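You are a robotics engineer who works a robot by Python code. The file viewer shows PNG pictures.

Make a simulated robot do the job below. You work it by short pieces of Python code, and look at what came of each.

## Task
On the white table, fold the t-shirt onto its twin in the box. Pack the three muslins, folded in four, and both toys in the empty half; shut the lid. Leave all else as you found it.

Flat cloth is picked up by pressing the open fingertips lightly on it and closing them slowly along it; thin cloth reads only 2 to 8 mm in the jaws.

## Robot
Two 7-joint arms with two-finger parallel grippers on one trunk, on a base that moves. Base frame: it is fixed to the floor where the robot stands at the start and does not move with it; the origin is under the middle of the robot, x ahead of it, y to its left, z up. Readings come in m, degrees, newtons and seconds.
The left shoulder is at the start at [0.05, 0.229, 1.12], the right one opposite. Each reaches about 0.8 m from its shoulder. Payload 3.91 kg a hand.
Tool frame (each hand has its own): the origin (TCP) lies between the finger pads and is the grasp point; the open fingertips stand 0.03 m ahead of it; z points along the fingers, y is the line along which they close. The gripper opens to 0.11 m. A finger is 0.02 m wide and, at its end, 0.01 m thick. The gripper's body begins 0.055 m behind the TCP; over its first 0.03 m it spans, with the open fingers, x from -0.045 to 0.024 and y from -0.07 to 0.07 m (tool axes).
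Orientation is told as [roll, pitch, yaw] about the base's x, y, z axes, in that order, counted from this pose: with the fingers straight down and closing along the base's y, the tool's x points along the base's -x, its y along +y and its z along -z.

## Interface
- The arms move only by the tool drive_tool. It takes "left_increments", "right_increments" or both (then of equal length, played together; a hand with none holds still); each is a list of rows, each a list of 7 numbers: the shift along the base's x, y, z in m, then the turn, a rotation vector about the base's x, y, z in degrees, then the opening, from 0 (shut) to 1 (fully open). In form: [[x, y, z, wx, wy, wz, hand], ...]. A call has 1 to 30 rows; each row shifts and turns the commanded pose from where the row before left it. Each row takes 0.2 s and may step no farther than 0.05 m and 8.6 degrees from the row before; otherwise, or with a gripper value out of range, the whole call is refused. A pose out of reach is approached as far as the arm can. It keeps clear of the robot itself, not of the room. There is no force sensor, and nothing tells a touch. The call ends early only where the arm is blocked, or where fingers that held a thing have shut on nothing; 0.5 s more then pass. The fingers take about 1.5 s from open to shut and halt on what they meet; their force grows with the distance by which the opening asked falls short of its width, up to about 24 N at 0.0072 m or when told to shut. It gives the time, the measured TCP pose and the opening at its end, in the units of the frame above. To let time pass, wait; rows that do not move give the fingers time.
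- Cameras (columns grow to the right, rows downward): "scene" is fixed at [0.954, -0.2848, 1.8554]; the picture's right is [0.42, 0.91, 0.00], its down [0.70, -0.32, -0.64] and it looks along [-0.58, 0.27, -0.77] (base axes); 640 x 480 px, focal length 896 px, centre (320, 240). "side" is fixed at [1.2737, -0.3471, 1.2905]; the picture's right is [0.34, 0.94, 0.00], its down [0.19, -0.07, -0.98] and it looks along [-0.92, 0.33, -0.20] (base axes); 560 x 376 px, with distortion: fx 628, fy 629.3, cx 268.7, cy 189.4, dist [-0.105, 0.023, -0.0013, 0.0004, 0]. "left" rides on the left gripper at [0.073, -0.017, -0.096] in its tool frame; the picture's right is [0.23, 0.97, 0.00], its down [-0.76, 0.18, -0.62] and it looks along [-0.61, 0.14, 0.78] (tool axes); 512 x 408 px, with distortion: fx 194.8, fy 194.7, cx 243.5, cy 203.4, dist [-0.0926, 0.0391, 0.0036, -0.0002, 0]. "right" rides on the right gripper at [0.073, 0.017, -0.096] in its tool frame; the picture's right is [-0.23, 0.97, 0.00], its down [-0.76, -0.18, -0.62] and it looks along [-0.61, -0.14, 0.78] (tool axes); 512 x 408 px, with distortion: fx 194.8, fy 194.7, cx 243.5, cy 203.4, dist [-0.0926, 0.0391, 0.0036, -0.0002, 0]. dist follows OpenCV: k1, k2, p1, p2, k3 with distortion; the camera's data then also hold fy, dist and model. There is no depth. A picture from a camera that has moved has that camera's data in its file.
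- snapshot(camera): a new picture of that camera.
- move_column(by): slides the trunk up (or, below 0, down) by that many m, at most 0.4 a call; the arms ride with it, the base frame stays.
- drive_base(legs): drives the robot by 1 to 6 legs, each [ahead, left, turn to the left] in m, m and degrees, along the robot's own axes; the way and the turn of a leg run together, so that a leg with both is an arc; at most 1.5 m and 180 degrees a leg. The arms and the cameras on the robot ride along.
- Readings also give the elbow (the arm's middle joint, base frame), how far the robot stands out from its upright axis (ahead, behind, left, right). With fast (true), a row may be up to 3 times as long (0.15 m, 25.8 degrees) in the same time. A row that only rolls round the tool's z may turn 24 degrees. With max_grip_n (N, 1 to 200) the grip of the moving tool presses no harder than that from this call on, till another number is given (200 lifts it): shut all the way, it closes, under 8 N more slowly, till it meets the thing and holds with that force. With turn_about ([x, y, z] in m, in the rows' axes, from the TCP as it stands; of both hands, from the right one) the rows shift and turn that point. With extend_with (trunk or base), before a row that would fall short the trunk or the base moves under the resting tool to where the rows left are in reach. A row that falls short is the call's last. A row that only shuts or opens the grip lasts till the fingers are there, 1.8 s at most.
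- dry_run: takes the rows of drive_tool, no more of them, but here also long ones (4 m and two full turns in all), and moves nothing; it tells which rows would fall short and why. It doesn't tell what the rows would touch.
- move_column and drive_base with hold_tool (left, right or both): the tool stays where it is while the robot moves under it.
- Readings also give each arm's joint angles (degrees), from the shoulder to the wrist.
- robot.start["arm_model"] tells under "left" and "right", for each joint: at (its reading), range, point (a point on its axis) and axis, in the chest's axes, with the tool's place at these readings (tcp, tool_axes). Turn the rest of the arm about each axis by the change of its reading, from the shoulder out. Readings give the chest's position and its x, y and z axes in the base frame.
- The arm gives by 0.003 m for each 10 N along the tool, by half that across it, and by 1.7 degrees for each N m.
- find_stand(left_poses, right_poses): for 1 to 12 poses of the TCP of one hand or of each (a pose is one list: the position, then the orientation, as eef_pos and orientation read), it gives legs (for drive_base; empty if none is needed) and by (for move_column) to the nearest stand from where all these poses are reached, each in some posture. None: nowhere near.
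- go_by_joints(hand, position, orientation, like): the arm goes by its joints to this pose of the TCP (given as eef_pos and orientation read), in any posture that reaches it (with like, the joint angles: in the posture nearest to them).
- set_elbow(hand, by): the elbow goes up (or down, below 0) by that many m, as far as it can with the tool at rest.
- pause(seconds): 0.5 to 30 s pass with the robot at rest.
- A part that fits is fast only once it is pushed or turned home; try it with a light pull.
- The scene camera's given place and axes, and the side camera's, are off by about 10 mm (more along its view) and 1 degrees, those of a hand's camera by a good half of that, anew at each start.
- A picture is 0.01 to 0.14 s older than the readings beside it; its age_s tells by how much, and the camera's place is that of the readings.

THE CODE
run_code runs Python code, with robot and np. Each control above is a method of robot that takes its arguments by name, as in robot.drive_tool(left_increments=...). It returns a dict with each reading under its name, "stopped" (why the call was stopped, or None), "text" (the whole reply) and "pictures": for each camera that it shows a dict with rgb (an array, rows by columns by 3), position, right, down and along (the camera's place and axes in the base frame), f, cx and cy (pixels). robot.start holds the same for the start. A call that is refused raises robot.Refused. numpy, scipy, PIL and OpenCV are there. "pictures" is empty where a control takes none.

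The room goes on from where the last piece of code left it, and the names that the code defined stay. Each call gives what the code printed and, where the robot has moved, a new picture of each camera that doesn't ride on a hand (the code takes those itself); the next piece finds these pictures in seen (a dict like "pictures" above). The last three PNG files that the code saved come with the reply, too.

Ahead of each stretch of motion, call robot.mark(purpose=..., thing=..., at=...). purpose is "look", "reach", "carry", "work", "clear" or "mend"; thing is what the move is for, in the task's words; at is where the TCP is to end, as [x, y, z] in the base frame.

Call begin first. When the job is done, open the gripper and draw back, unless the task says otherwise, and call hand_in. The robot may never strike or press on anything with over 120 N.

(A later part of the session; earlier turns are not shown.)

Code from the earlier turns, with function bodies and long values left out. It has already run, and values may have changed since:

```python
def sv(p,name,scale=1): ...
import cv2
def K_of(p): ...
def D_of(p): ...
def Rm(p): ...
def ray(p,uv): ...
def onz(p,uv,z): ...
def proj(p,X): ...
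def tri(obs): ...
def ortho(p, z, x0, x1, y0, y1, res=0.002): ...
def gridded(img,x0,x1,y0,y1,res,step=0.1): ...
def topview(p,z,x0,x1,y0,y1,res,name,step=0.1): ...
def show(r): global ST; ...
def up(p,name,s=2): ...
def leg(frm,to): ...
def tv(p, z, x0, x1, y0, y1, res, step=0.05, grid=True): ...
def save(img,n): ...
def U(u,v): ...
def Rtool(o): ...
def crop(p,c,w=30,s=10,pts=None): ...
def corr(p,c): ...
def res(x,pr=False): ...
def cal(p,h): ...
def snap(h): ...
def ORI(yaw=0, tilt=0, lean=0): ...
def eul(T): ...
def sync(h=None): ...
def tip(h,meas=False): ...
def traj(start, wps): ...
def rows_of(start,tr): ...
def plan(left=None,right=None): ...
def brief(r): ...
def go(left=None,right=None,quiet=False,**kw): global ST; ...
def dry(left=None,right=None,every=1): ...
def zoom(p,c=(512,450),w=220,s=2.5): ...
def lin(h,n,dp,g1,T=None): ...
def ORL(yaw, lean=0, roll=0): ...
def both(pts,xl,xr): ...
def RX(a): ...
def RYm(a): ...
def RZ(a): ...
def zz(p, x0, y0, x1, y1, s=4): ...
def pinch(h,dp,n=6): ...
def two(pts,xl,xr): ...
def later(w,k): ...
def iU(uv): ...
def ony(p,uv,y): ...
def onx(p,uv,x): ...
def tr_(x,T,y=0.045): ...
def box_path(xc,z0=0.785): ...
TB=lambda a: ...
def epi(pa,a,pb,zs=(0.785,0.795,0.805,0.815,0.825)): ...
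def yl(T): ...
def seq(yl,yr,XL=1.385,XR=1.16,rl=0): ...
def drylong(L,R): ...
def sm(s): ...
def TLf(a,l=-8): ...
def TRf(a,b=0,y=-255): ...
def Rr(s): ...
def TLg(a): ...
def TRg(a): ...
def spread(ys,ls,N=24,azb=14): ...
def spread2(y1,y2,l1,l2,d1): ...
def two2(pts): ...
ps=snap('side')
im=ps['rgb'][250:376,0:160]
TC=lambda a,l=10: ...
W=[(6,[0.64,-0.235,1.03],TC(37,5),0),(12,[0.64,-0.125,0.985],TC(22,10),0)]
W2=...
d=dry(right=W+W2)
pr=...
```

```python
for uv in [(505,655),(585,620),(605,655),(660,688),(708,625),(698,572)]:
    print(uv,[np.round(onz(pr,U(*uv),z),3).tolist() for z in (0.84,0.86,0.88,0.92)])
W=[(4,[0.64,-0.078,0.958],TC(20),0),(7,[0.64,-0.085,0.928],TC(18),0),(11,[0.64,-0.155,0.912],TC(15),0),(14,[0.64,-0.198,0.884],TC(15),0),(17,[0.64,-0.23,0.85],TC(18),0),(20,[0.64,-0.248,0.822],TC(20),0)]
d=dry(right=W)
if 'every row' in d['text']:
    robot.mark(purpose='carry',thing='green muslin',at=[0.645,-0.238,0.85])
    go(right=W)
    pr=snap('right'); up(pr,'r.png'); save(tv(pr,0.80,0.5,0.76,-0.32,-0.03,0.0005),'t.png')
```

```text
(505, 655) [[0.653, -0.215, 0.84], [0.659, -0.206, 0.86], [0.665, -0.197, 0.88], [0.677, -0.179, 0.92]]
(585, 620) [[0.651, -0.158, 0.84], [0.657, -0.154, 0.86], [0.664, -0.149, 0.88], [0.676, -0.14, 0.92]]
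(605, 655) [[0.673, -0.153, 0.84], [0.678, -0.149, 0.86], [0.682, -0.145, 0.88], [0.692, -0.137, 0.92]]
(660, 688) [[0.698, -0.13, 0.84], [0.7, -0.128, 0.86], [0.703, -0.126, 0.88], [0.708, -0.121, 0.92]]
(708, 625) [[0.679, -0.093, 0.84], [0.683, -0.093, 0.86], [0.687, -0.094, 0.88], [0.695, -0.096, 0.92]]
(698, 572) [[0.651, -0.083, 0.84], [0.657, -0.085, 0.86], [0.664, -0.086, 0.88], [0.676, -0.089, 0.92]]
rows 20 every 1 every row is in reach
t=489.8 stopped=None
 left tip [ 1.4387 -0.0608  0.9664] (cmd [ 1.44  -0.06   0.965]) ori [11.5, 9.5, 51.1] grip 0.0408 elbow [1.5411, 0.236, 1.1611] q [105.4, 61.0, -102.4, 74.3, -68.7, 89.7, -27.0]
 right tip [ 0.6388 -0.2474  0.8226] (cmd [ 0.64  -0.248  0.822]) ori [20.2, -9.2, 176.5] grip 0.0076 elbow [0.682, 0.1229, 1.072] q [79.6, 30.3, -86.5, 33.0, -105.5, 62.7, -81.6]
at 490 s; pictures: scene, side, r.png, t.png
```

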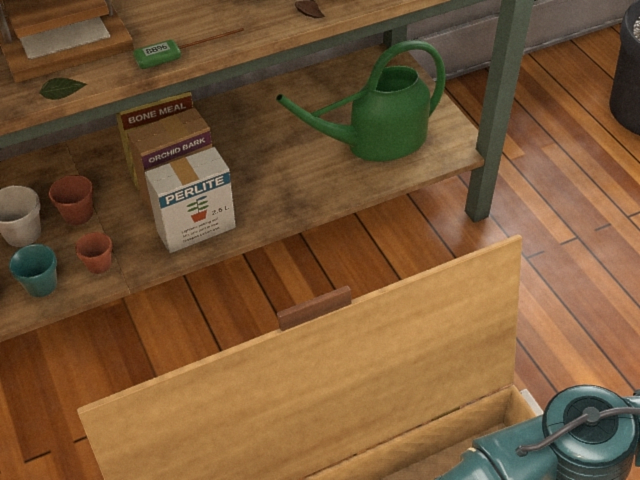

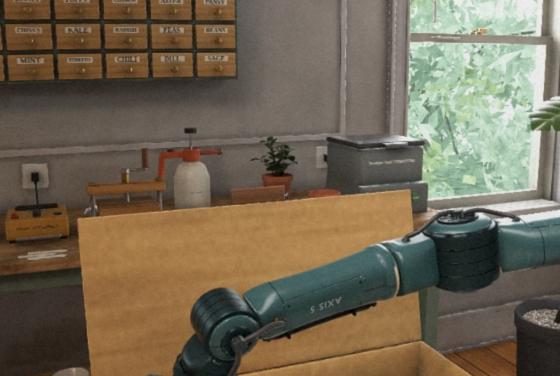

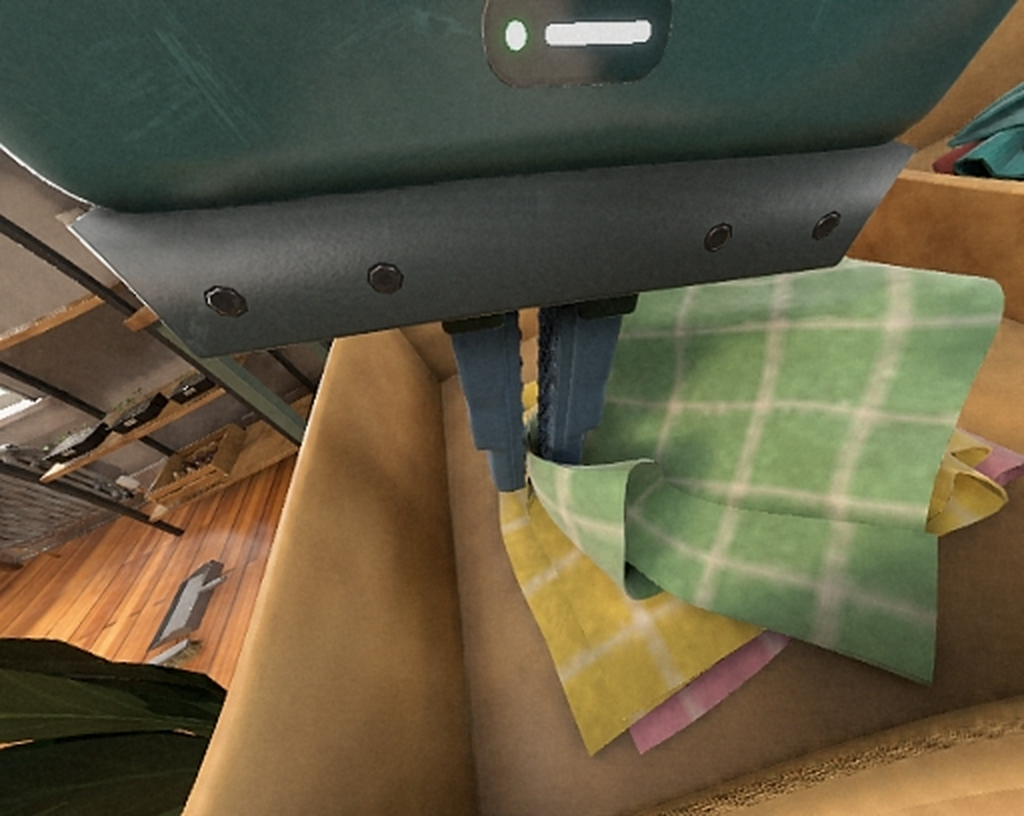

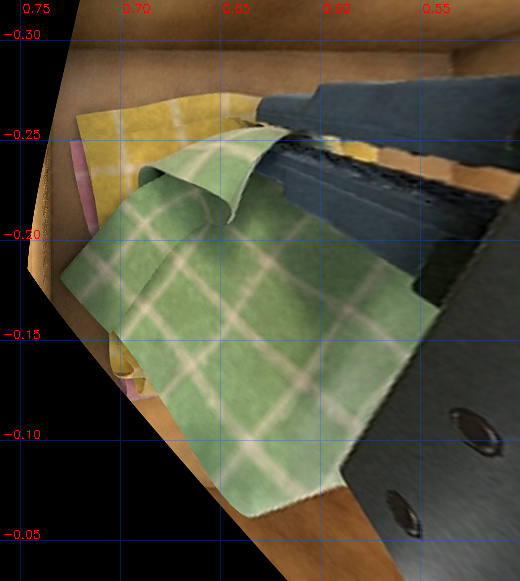

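```python
save(zz(pr,500,240,1020,720,2),'z.png')
for uv in [(932,685),(938,535),(925,528),(1002,290),(850,258),(660,490),(640,598),(655,462),(592,755),(640,752)]:
    print(uv,[np.round(onz(pr,U(*uv),z),3).tolist() for z in (0.79,0.80,0.81,0.82,0.84)])
```

```text
(932, 685) [[0.731, -0.178, 0.79], [0.731, -0.181, 0.8], [0.731, -0.185, 0.81], [0.731, -0.189, 0.82], [0.731, -0.196, 0.84]]
(938, 535) [[0.704, -0.147, 0.79], [0.706, -0.153, 0.8], [0.707, -0.159, 0.81], [0.709, -0.165, 0.82], [0.713, -0.177, 0.84]]
(925, 528) [[0.701, -0.148, 0.79], [0.703, -0.154, 0.8], [0.705, -0.16, 0.81], [0.707, -0.166, 0.82], [0.711, -0.177, 0.84]]
(1002, 290) [[0.635, -0.053, 0.79], [0.642, -0.065, 0.8], [0.649, -0.078, 0.81], [0.656, -0.091, 0.82], [0.669, -0.116, 0.84]]
(850, 258) [[0.579, -0.066, 0.79], [0.59, -0.077, 0.8], [0.601, -0.089, 0.81], [0.612, -0.101, 0.82], [0.634, -0.124, 0.84]]
(660, 490) [[0.653, -0.211, 0.79], [0.659, -0.212, 0.8], [0.664, -0.213, 0.81], [0.67, -0.215, 0.82], [0.681, -0.217, 0.84]]
(640, 598) [[0.687, -0.234, 0.79], [0.69, -0.234, 0.8], [0.693, -0.233, 0.81], [0.696, -0.233, 0.82], [0.703, -0.232, 0.84]]
(655, 462) [[0.641, -0.207, 0.79], [0.647, -0.208, 0.8], [0.654, -0.21, 0.81], [0.66, -0.211, 0.82], [0.673, -0.215, 0.84]]
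(592, 755) [[0.722, -0.264, 0.79], [0.722, -0.262, 0.8], [0.723, -0.259, 0.81], [0.724, -0.257, 0.82], [0.725, -0.251, 0.84]]
(640, 752) [[0.725, -0.251, 0.79], [0.725, -0.249, 0.8], [0.725, -0.248, 0.81], [0.726, -0.246, 0.82], [0.727, -0.243, 0.84]]
at 490 s; pictures: z.png
```

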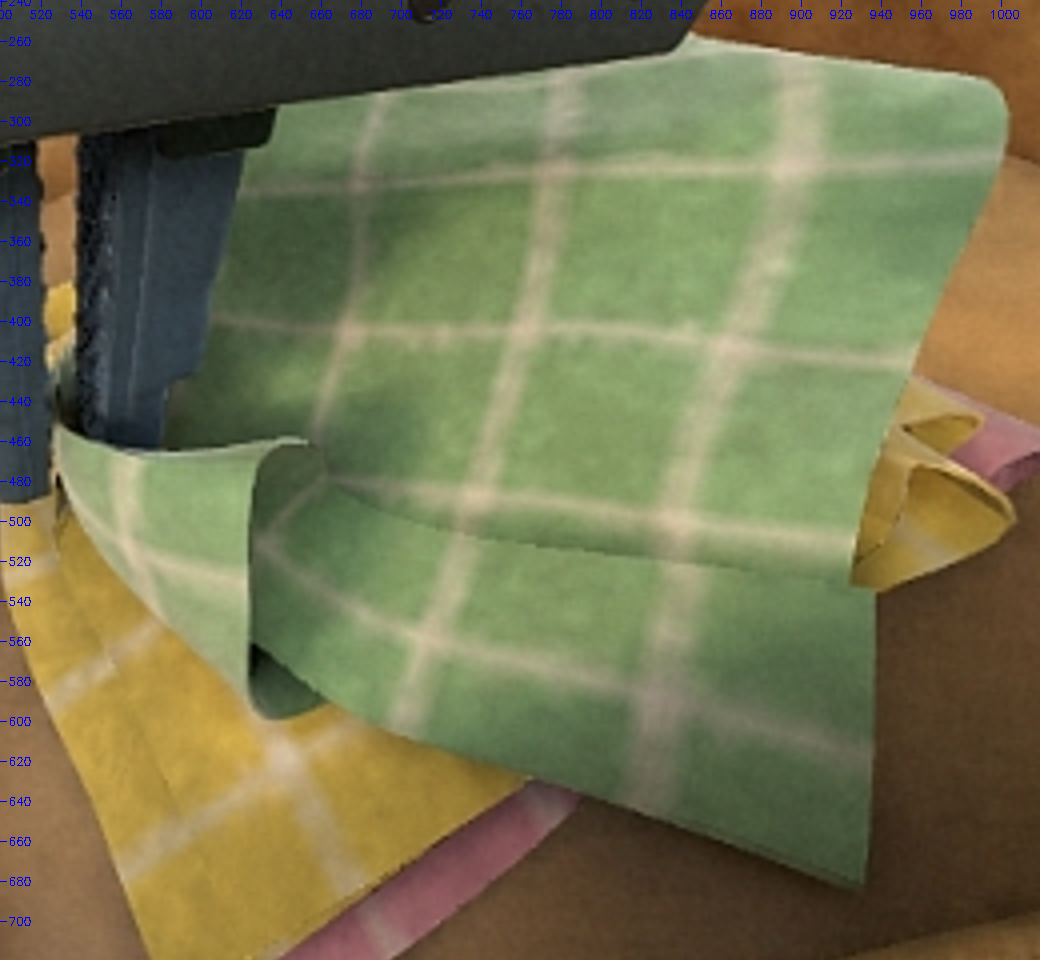

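```python
W=[(3,[0.64,-0.225,0.87],TC(20),0),(7,[0.64,-0.16,0.955],TC(22),0),(11,[0.64,-0.06,1.0],TC(25),0),(16,[0.635,0.035,0.995],TC(25),0)]
W2=[(20,[0.635,0.035,0.935],TC(22),0),(25,[0.635,-0.06,0.905],TC(12),0),(30,[0.635,-0.16,0.88],TC(12),0)]
d=dry(right=W+W2)
if 'every row' in d['text']:
    robot.mark(purpose='mend',thing='green muslin',at=[0.64,0.047,1.022])
    go(right=W)
    pr=snap('right'); up(pr,'r.png'); save(zz(pr,440,280,900,740,2.2),'z.png')
```

```text
rows 30 every 1 every row is in reach
t=493.5 stopped=None
 left tip [ 1.4388 -0.0607  0.9664] (cmd [ 1.44  -0.06   0.965]) ori [11.5, 9.5, 51.1] grip 0.0408 elbow [1.5411, 0.236, 1.1611] q [105.3, 61.0, -102.4, 74.3, -68.7, 89.7, -27.0]
 right tip [0.6338 0.0356 0.9958] (cmd [0.635 0.035 0.995]) ori [25.4, -9.3, 175.7] grip 0.0076 elbow [0.5111, 0.3721, 1.1259] q [93.7, 89.1, -78.9, 125.3, -104.4, 88.1, -52.6]
at 494 s; pictures: scene, side, r.png, z.png
```

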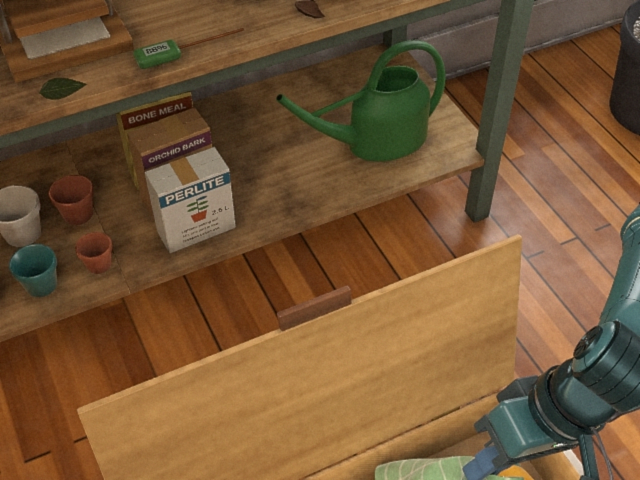

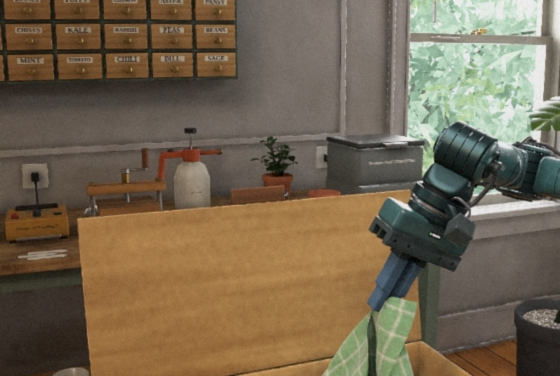

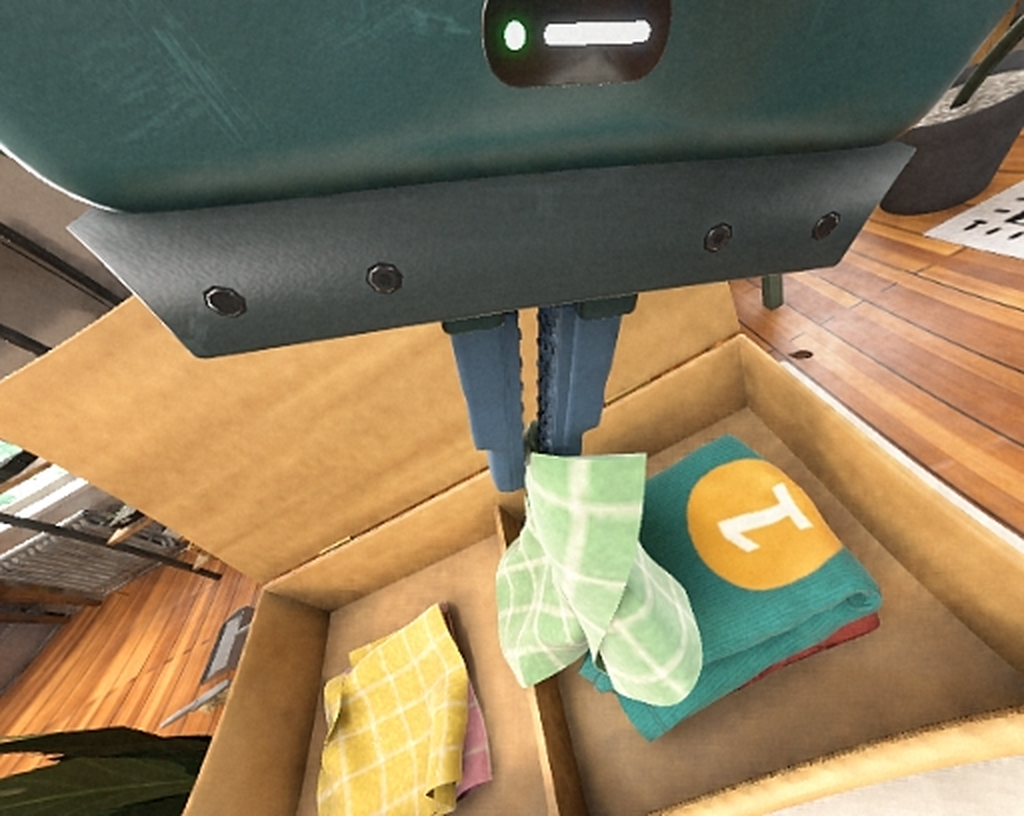

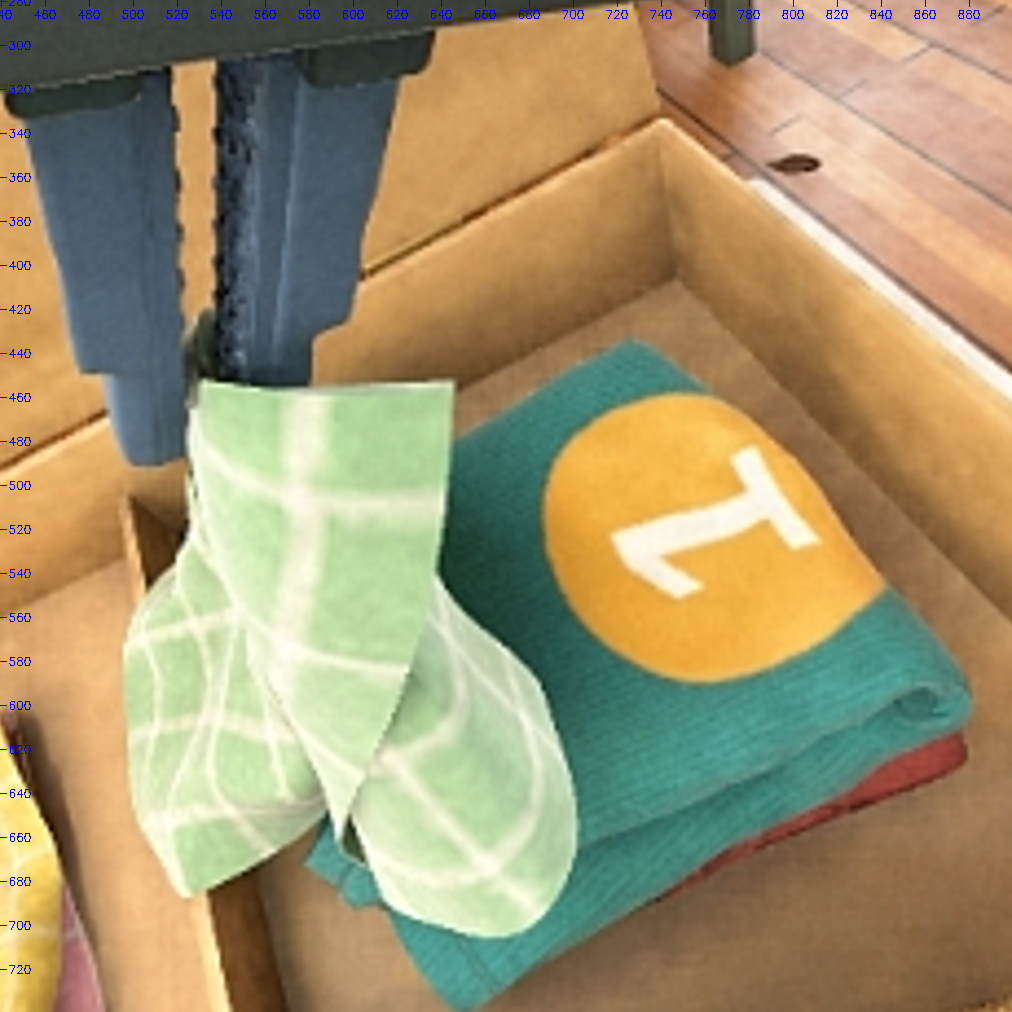

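```python
save(tv(pr,0.80,0.5,0.76,-0.32,0.2,0.0007),'t.png')
ps=snap('side'); im=ps['rgb'][250:376,300:460]
save(cv2.resize(im,None,fx=6,fy=6,interpolation=cv2.INTER_CUBIC),'s.png')
```

```text
at 495 s; pictures: t.png, s.png
```

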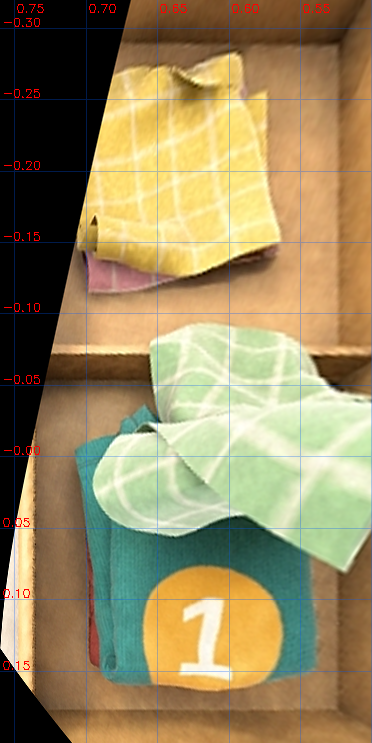

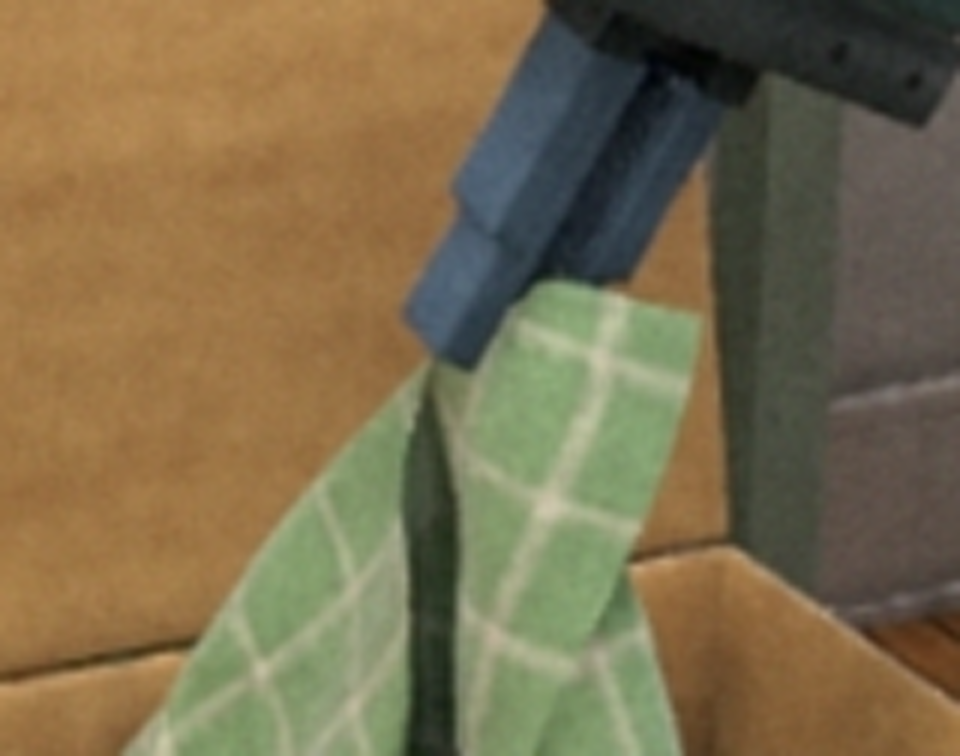

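```python
W=[(4,[0.68,0.03,1.035],RX(-18)@ORL(-78,10),0),(9,[0.82,0.025,1.03],RX(-6)@ORL(-46,10),0),(14,[0.935,0.04,0.975],ORL(-14,11),0),(18,[0.98,0.055,0.905],ORI(0,0,11),0),
   (22,[1.06,0.068,0.845],ORI(0,6,11),0),(26,[1.15,0.073,0.812],ORI(0,8,11),0),(30,[1.22,0.073,0.80],ORI(0,5,11),0)]
d=dry(right=W)
tr,rows=plan(None,W); a=np.array(rows['right_increments']); print(np.linalg.norm(a[:,:3],axis=1).max(),np.linalg.norm(a[:,3:6],axis=1).max())
if 'every row' in d['text']:
    robot.mark(purpose='mend',thing='green muslin',at=[1.223,0.079,0.83])
    go(right=W)
    pr=snap('right'); pl=snap('left'); up(pr,'r.png'); up(pl,'l.png')
    save(np.hstack([tv(pr,0.783,1.03,1.33,-0.05,0.22,0.0006),tv(pl,0.783,1.03,1.33,-0.05,0.22,0.0006)]),'t.png')
```

```text
rows 30 every 1 every row is in reach
0.03154583218200529 7.181427043715939
t=501.2 stopped=None
 left tip [ 1.4387 -0.0608  0.9664] (cmd [ 1.44  -0.06   0.965]) ori [11.5, 9.4, 51.1] grip 0.0408 elbow [1.5411, 0.236, 1.1602] q [105.4, 61.0, -102.4, 74.3, -68.7, 89.8, -26.9]
 right tip [1.2183 0.0743 0.8002] (cmd [1.22  0.073 0.8  ]) ori [-5.3, -11.1, -89.2] grip 0.0020 elbow [0.9411, 0.1172, 1.063] q [79.1, -19.1, -99.5, 73.1, -109.0, 87.5, -85.4]
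at 501 s; pictures: scene, side, r.png, l.png, t.png
```

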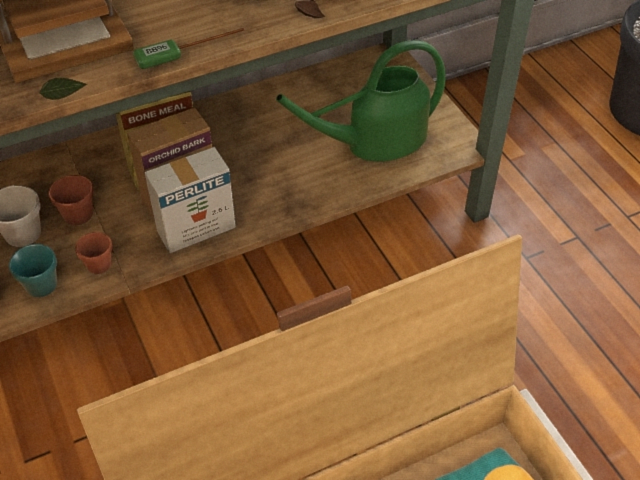

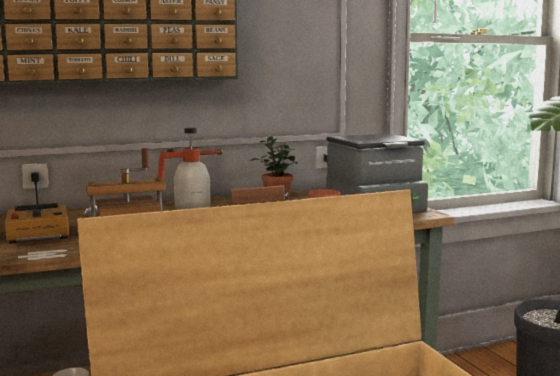

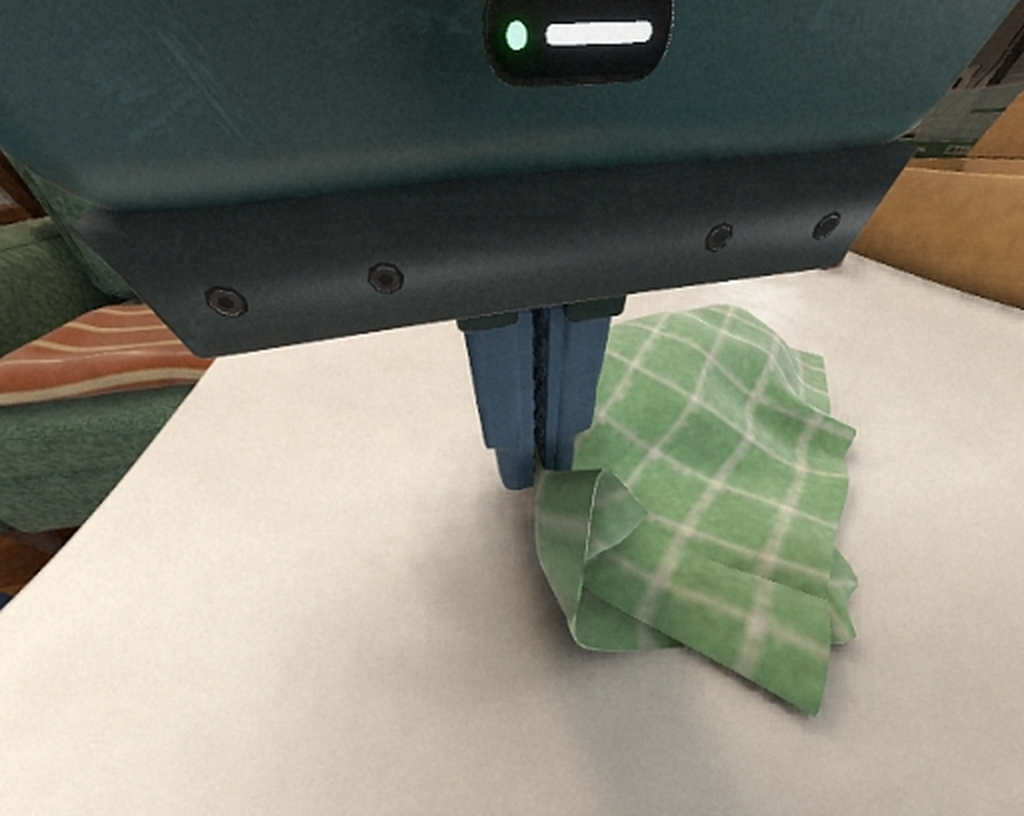

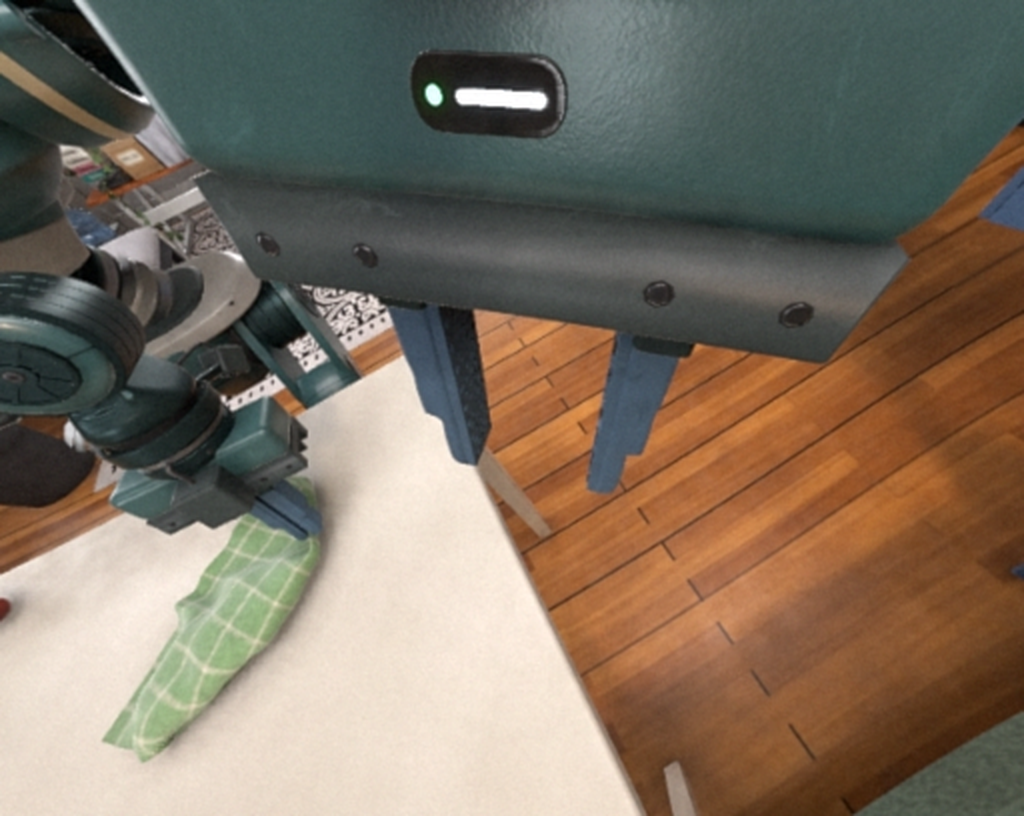

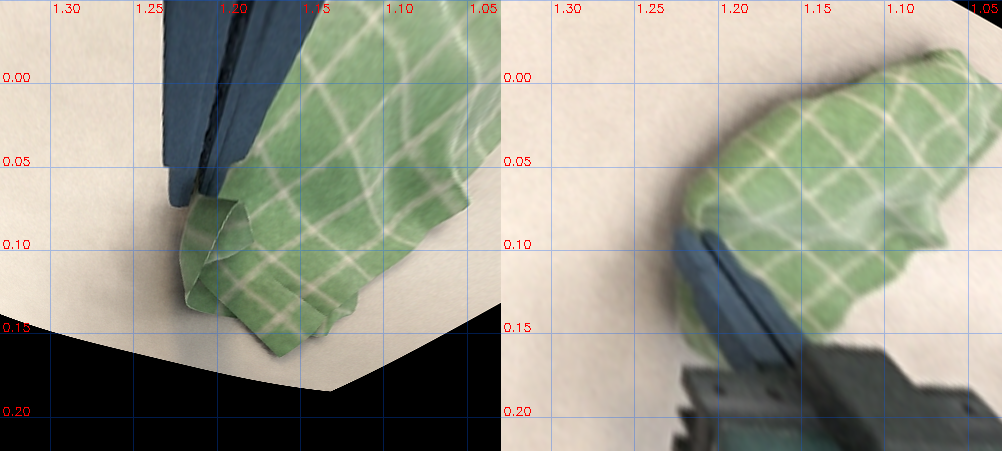

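```python
import linecache
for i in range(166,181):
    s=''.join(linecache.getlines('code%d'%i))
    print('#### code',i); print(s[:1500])
save(zz(pr,500,280,900,730,2.2),'z.png'); save(zz(pl,80,460,360,780,3),'z2.png')
```

```text
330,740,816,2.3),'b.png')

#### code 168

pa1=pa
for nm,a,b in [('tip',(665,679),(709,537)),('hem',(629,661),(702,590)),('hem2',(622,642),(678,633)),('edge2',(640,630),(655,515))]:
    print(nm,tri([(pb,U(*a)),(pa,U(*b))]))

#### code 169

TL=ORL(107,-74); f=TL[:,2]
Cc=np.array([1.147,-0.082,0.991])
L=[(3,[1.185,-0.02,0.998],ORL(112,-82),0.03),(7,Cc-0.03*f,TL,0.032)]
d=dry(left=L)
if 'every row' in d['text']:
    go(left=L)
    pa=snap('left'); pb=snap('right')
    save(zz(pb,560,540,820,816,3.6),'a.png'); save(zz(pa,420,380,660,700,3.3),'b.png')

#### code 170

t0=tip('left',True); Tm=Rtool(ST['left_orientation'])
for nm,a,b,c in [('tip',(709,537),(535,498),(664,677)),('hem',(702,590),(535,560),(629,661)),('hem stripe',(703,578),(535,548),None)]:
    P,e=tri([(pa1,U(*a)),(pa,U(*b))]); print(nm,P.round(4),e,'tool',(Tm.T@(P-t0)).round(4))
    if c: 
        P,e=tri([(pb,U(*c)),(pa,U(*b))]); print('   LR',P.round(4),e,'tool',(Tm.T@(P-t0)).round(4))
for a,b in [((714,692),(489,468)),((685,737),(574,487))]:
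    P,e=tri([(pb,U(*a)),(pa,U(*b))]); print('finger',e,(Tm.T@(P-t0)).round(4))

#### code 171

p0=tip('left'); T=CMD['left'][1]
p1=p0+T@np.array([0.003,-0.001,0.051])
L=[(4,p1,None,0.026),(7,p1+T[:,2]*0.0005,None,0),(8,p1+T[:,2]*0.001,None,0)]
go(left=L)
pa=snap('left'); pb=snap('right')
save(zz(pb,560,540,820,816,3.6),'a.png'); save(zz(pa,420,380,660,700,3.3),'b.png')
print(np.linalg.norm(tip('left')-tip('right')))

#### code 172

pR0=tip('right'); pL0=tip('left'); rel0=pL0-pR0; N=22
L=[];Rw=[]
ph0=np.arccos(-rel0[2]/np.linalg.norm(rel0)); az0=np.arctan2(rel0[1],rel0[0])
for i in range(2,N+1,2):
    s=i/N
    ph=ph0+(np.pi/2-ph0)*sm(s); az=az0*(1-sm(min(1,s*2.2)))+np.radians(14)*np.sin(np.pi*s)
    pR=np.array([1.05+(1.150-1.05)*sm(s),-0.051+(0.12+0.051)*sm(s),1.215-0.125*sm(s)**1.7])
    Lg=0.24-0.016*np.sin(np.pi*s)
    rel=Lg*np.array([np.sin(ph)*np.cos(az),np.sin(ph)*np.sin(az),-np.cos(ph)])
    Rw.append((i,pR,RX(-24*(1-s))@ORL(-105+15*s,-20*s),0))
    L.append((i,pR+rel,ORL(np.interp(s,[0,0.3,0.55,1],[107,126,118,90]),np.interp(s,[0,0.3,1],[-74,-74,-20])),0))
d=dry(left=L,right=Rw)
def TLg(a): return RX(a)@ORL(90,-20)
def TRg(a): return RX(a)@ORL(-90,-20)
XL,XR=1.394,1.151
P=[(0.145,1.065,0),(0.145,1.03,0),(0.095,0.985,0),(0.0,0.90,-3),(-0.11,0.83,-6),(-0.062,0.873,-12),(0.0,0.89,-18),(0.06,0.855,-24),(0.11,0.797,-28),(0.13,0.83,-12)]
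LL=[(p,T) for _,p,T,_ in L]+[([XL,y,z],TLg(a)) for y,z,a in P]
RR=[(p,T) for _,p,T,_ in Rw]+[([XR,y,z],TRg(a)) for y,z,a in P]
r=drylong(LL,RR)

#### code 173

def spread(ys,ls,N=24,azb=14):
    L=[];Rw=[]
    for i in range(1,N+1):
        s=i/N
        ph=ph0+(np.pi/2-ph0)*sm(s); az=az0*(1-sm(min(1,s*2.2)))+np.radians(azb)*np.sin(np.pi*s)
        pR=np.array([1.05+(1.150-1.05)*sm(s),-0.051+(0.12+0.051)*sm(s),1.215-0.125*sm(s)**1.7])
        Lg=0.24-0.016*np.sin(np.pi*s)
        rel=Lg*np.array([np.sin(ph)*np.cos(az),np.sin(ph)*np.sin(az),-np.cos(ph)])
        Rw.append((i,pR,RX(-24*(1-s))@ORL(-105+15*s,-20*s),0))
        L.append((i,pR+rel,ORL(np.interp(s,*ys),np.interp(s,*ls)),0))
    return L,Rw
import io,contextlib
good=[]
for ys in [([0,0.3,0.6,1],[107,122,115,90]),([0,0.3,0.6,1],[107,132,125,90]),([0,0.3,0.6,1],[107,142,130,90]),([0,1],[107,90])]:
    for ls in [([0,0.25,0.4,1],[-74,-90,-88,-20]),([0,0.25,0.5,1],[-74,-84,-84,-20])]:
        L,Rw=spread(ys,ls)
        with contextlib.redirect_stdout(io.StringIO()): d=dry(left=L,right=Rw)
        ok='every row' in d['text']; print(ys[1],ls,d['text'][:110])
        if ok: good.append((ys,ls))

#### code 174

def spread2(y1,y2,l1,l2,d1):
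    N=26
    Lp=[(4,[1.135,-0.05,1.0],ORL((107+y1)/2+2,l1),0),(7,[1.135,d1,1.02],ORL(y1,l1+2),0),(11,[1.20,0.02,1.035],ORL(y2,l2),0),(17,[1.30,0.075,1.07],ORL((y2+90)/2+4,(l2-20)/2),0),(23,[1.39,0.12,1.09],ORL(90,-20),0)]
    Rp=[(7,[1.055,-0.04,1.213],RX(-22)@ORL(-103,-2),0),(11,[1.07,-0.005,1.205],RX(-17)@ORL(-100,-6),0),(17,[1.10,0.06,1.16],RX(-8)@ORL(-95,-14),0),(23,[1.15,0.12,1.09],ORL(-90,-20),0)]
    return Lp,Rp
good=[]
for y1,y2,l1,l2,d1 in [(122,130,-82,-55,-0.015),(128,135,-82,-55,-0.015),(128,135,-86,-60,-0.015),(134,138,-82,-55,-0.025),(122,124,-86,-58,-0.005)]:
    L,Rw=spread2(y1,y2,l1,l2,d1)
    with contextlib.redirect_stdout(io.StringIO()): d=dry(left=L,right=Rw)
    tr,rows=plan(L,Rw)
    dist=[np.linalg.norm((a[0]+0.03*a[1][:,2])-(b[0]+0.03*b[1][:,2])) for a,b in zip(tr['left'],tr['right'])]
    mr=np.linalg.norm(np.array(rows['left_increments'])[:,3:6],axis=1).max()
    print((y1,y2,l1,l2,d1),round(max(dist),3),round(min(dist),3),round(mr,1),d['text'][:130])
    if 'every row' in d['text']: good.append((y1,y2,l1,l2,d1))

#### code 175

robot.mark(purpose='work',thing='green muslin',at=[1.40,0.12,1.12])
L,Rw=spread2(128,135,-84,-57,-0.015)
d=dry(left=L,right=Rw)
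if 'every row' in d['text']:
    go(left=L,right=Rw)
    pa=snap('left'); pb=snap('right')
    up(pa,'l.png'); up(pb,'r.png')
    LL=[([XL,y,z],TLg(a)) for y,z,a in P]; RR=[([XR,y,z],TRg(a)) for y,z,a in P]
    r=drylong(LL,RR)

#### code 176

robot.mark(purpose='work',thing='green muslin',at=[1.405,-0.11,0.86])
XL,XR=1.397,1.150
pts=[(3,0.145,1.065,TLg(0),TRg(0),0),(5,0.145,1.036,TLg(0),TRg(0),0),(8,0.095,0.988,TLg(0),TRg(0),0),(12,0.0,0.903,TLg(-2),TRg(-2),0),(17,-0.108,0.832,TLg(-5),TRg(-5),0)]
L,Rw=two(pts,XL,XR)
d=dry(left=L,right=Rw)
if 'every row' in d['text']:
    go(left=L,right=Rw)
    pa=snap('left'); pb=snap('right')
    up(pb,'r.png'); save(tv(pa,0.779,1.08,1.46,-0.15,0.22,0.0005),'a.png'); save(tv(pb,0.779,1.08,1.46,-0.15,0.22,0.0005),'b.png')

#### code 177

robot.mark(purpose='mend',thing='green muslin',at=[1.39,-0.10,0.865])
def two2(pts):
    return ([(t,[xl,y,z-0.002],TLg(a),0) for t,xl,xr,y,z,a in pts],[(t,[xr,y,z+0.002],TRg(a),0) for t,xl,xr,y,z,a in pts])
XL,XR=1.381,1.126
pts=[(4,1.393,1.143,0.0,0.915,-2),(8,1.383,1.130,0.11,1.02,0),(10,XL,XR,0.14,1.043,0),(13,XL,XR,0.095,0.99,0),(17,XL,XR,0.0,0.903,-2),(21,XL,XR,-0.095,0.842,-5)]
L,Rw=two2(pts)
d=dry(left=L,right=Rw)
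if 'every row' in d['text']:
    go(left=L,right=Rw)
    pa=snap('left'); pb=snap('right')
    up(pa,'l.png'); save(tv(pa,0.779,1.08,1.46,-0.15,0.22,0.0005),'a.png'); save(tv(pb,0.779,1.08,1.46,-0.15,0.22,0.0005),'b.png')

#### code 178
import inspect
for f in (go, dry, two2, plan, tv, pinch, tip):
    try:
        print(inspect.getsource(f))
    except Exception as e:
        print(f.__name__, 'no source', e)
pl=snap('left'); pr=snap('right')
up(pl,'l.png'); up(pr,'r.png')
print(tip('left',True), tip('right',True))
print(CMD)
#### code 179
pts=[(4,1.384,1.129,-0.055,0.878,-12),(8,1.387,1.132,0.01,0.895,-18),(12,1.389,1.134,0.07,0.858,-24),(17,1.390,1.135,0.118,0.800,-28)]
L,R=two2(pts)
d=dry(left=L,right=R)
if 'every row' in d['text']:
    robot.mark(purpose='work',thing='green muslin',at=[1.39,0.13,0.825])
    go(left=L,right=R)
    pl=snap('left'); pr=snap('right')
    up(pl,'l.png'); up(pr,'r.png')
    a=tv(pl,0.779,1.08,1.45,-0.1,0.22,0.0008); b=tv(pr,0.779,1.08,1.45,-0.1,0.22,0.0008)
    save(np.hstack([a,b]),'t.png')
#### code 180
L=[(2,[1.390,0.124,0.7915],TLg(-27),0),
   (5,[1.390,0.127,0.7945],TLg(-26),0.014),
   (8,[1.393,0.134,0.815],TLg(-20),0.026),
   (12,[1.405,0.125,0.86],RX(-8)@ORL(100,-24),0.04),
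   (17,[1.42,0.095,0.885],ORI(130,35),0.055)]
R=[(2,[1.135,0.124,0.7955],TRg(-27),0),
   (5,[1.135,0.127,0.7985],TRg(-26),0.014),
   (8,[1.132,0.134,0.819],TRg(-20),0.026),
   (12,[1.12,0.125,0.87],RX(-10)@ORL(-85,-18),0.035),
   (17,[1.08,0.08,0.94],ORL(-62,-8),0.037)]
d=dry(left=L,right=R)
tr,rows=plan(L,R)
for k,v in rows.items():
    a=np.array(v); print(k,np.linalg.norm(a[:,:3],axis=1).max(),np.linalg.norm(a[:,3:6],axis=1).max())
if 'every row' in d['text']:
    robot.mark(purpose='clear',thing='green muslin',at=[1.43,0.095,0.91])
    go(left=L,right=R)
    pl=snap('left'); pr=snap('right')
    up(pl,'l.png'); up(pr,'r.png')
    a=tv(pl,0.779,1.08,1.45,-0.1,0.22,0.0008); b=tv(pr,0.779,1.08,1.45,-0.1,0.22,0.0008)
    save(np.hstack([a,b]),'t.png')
at 501 s; pictures: z.png, z2.png
```

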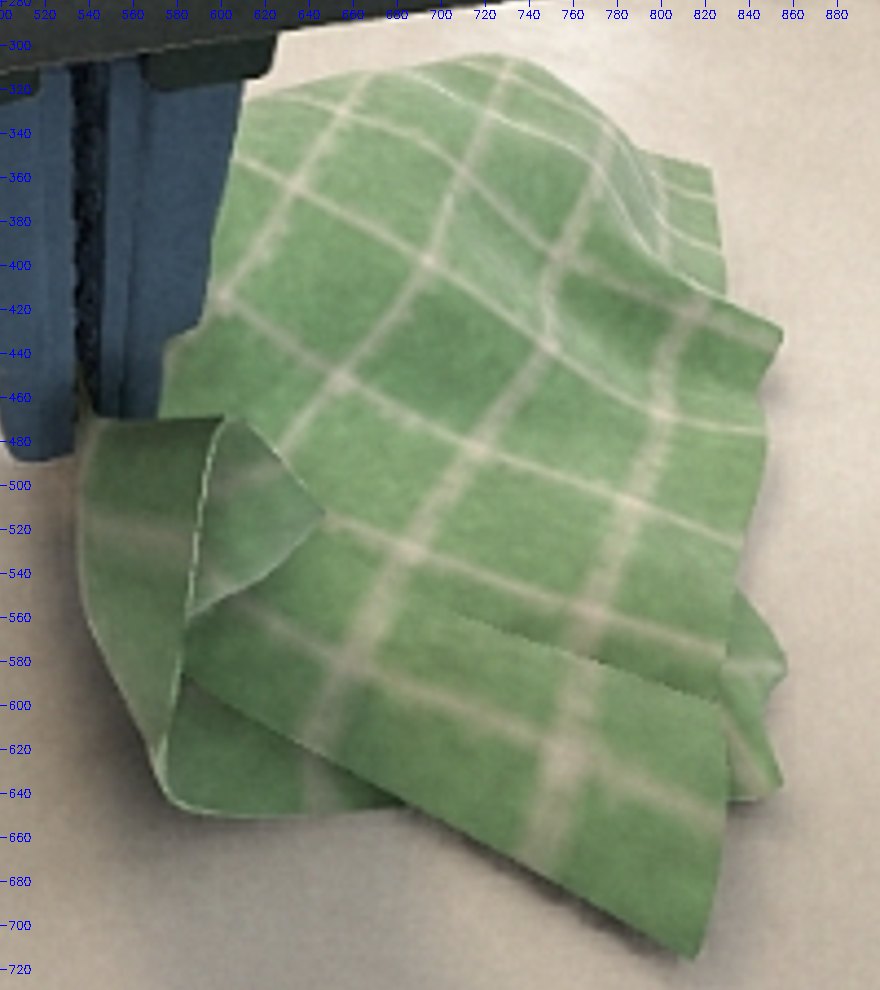

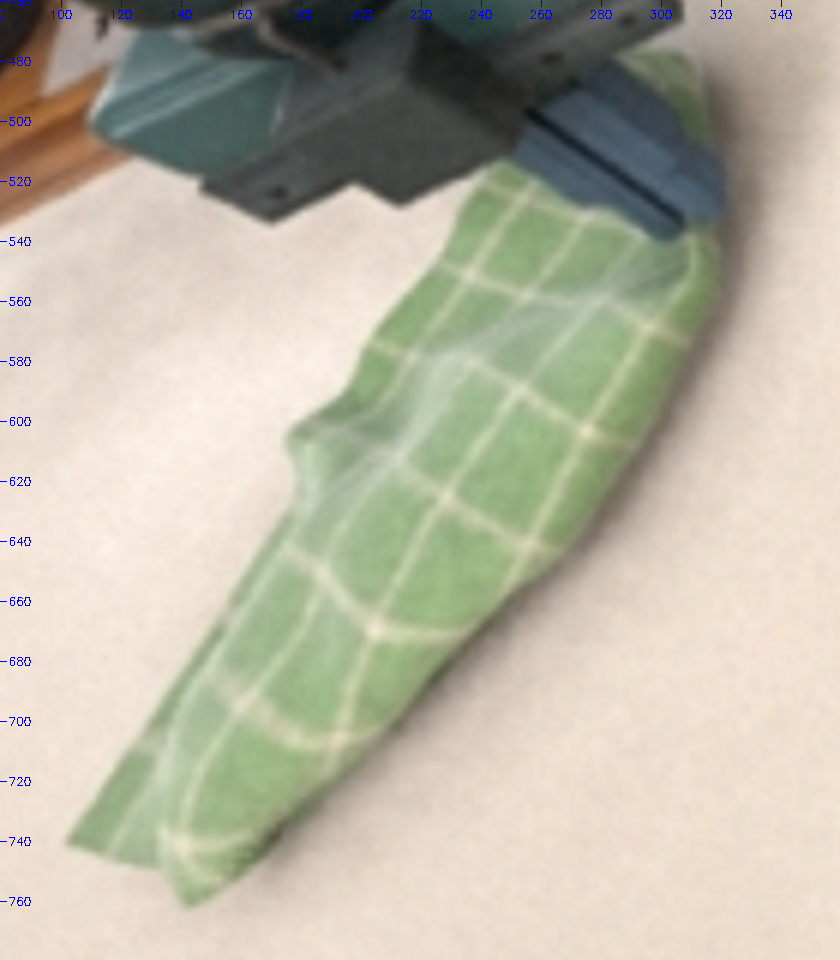

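```python
Rw=[(5,[1.19,0.06,0.90],ORL(-10,10),0),(11,[1.12,0.0,1.05],RX(-8)@ORL(-46,4),0),(19,[1.07,-0.05,1.15],RX(-18)@ORL(-92,-8),0)]
L=[(6,[1.42,-0.06,0.975],ORL(122,-32),0.034),(19,[1.28,-0.035,0.995],ORL(105,-76),0.03)]
d=dry(left=L,right=Rw)
tr,rows=plan(L,Rw)
for k,v in rows.items():
    a=np.array(v); print(k,np.linalg.norm(a[:,:3],axis=1).max(),np.linalg.norm(a[:,3:6],axis=1).max())
if 'every row' in d['text']:
    robot.mark(purpose='mend',thing='green muslin',at=[1.066,-0.041,1.178])
    go(left=L,right=Rw)
    robot.pause(seconds=0.5)
    pa=snap('left'); pb=snap('right')
    up(pa,'l.png'); up(pb,'r.png')
```

```text
rows 19 every 1 every row is in reach
left_increments 0.012822766899334969 5.348963990943576
right_increments 0.03283317008850322 6.625482969588601
t=505.6 stopped=None
 left tip [ 1.2784 -0.0352  0.9967] (cmd [ 1.28  -0.035  0.995]) ori [-0.5, 76.0, 14.7] grip 0.0320 elbow [1.574, 0.3031, 1.1028] q [79.7, 75.4, -90.4, 96.6, -13.8, 52.3, -92.1]
 right tip [ 1.0686 -0.0497  1.1511] (cmd [ 1.07 -0.05  1.15]) ori [18.2, 8.1, -179.6] grip 0.0020 elbow [0.777, 0.1171, 1.248] q [113.5, 11.9, -77.7, 78.8, -84.5, 96.9, -19.3]
at 507 s; pictures: scene, side, l.png, r.png
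```

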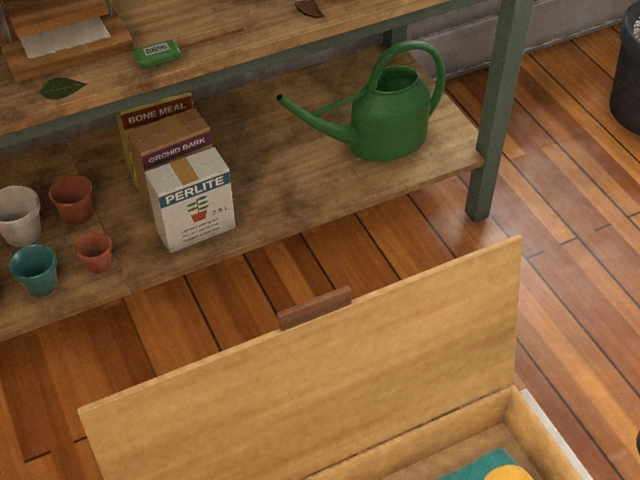

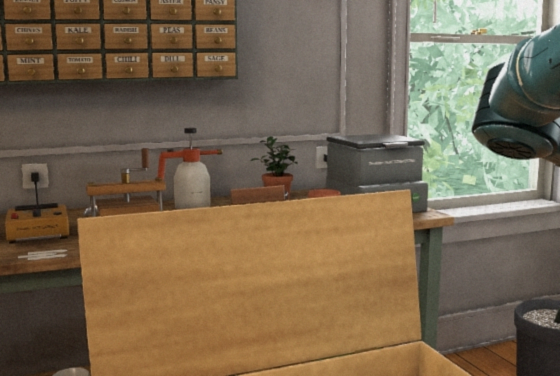

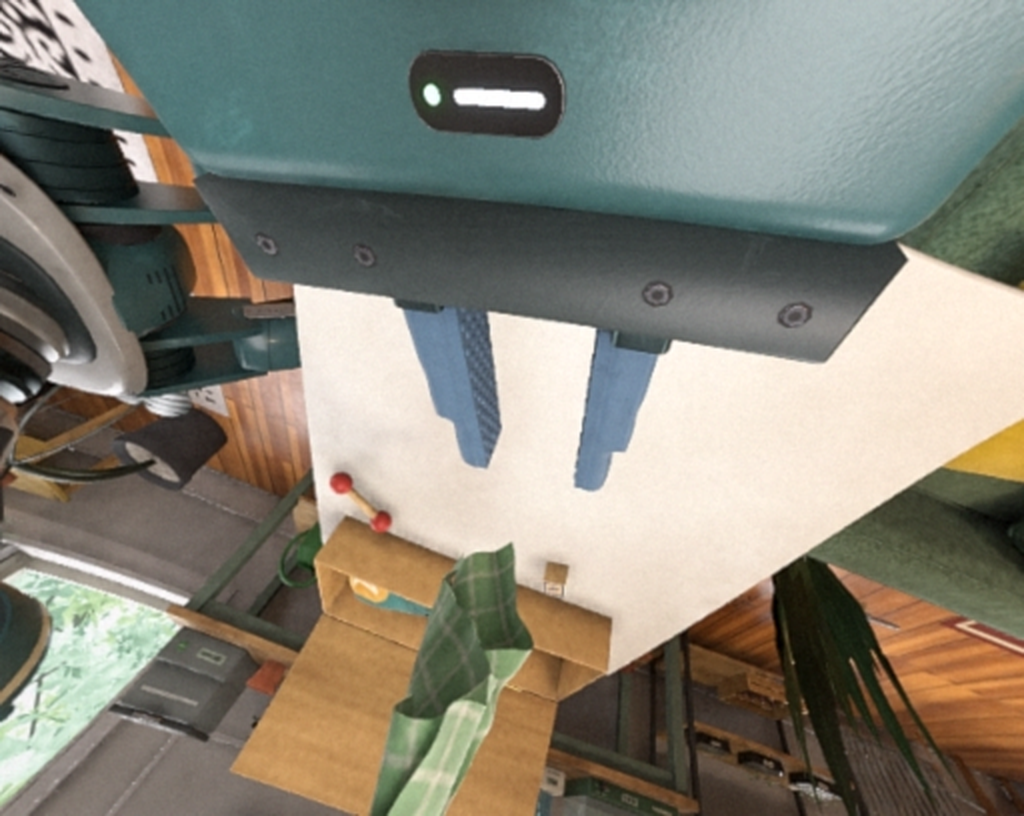

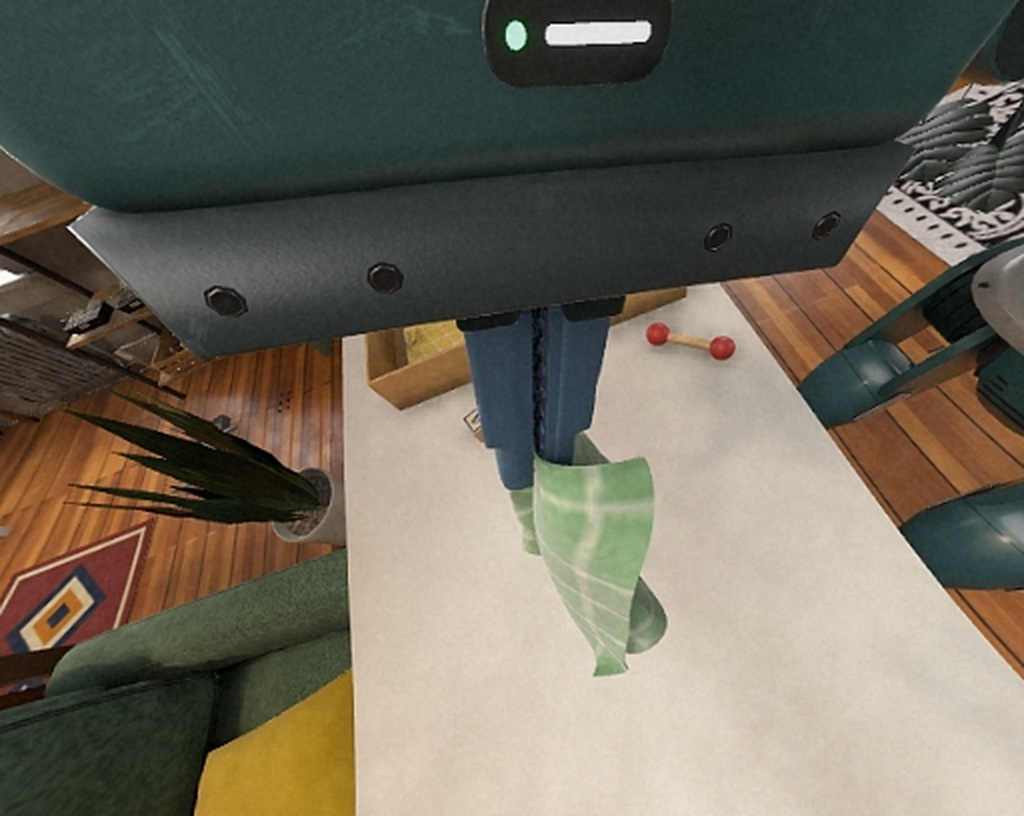

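```python
save(zz(pa,350,520,570,816,3.6),'a.png'); save(zz(pb,490,420,690,700,3.8),'b.png')
print(pa['position'],pb['position'])
```

```text
[ 1.38644809 -0.02406333  1.10241592] [ 1.12283792 -0.02892421  1.28021236]
at 507 s; pictures: a.png, b.png
```

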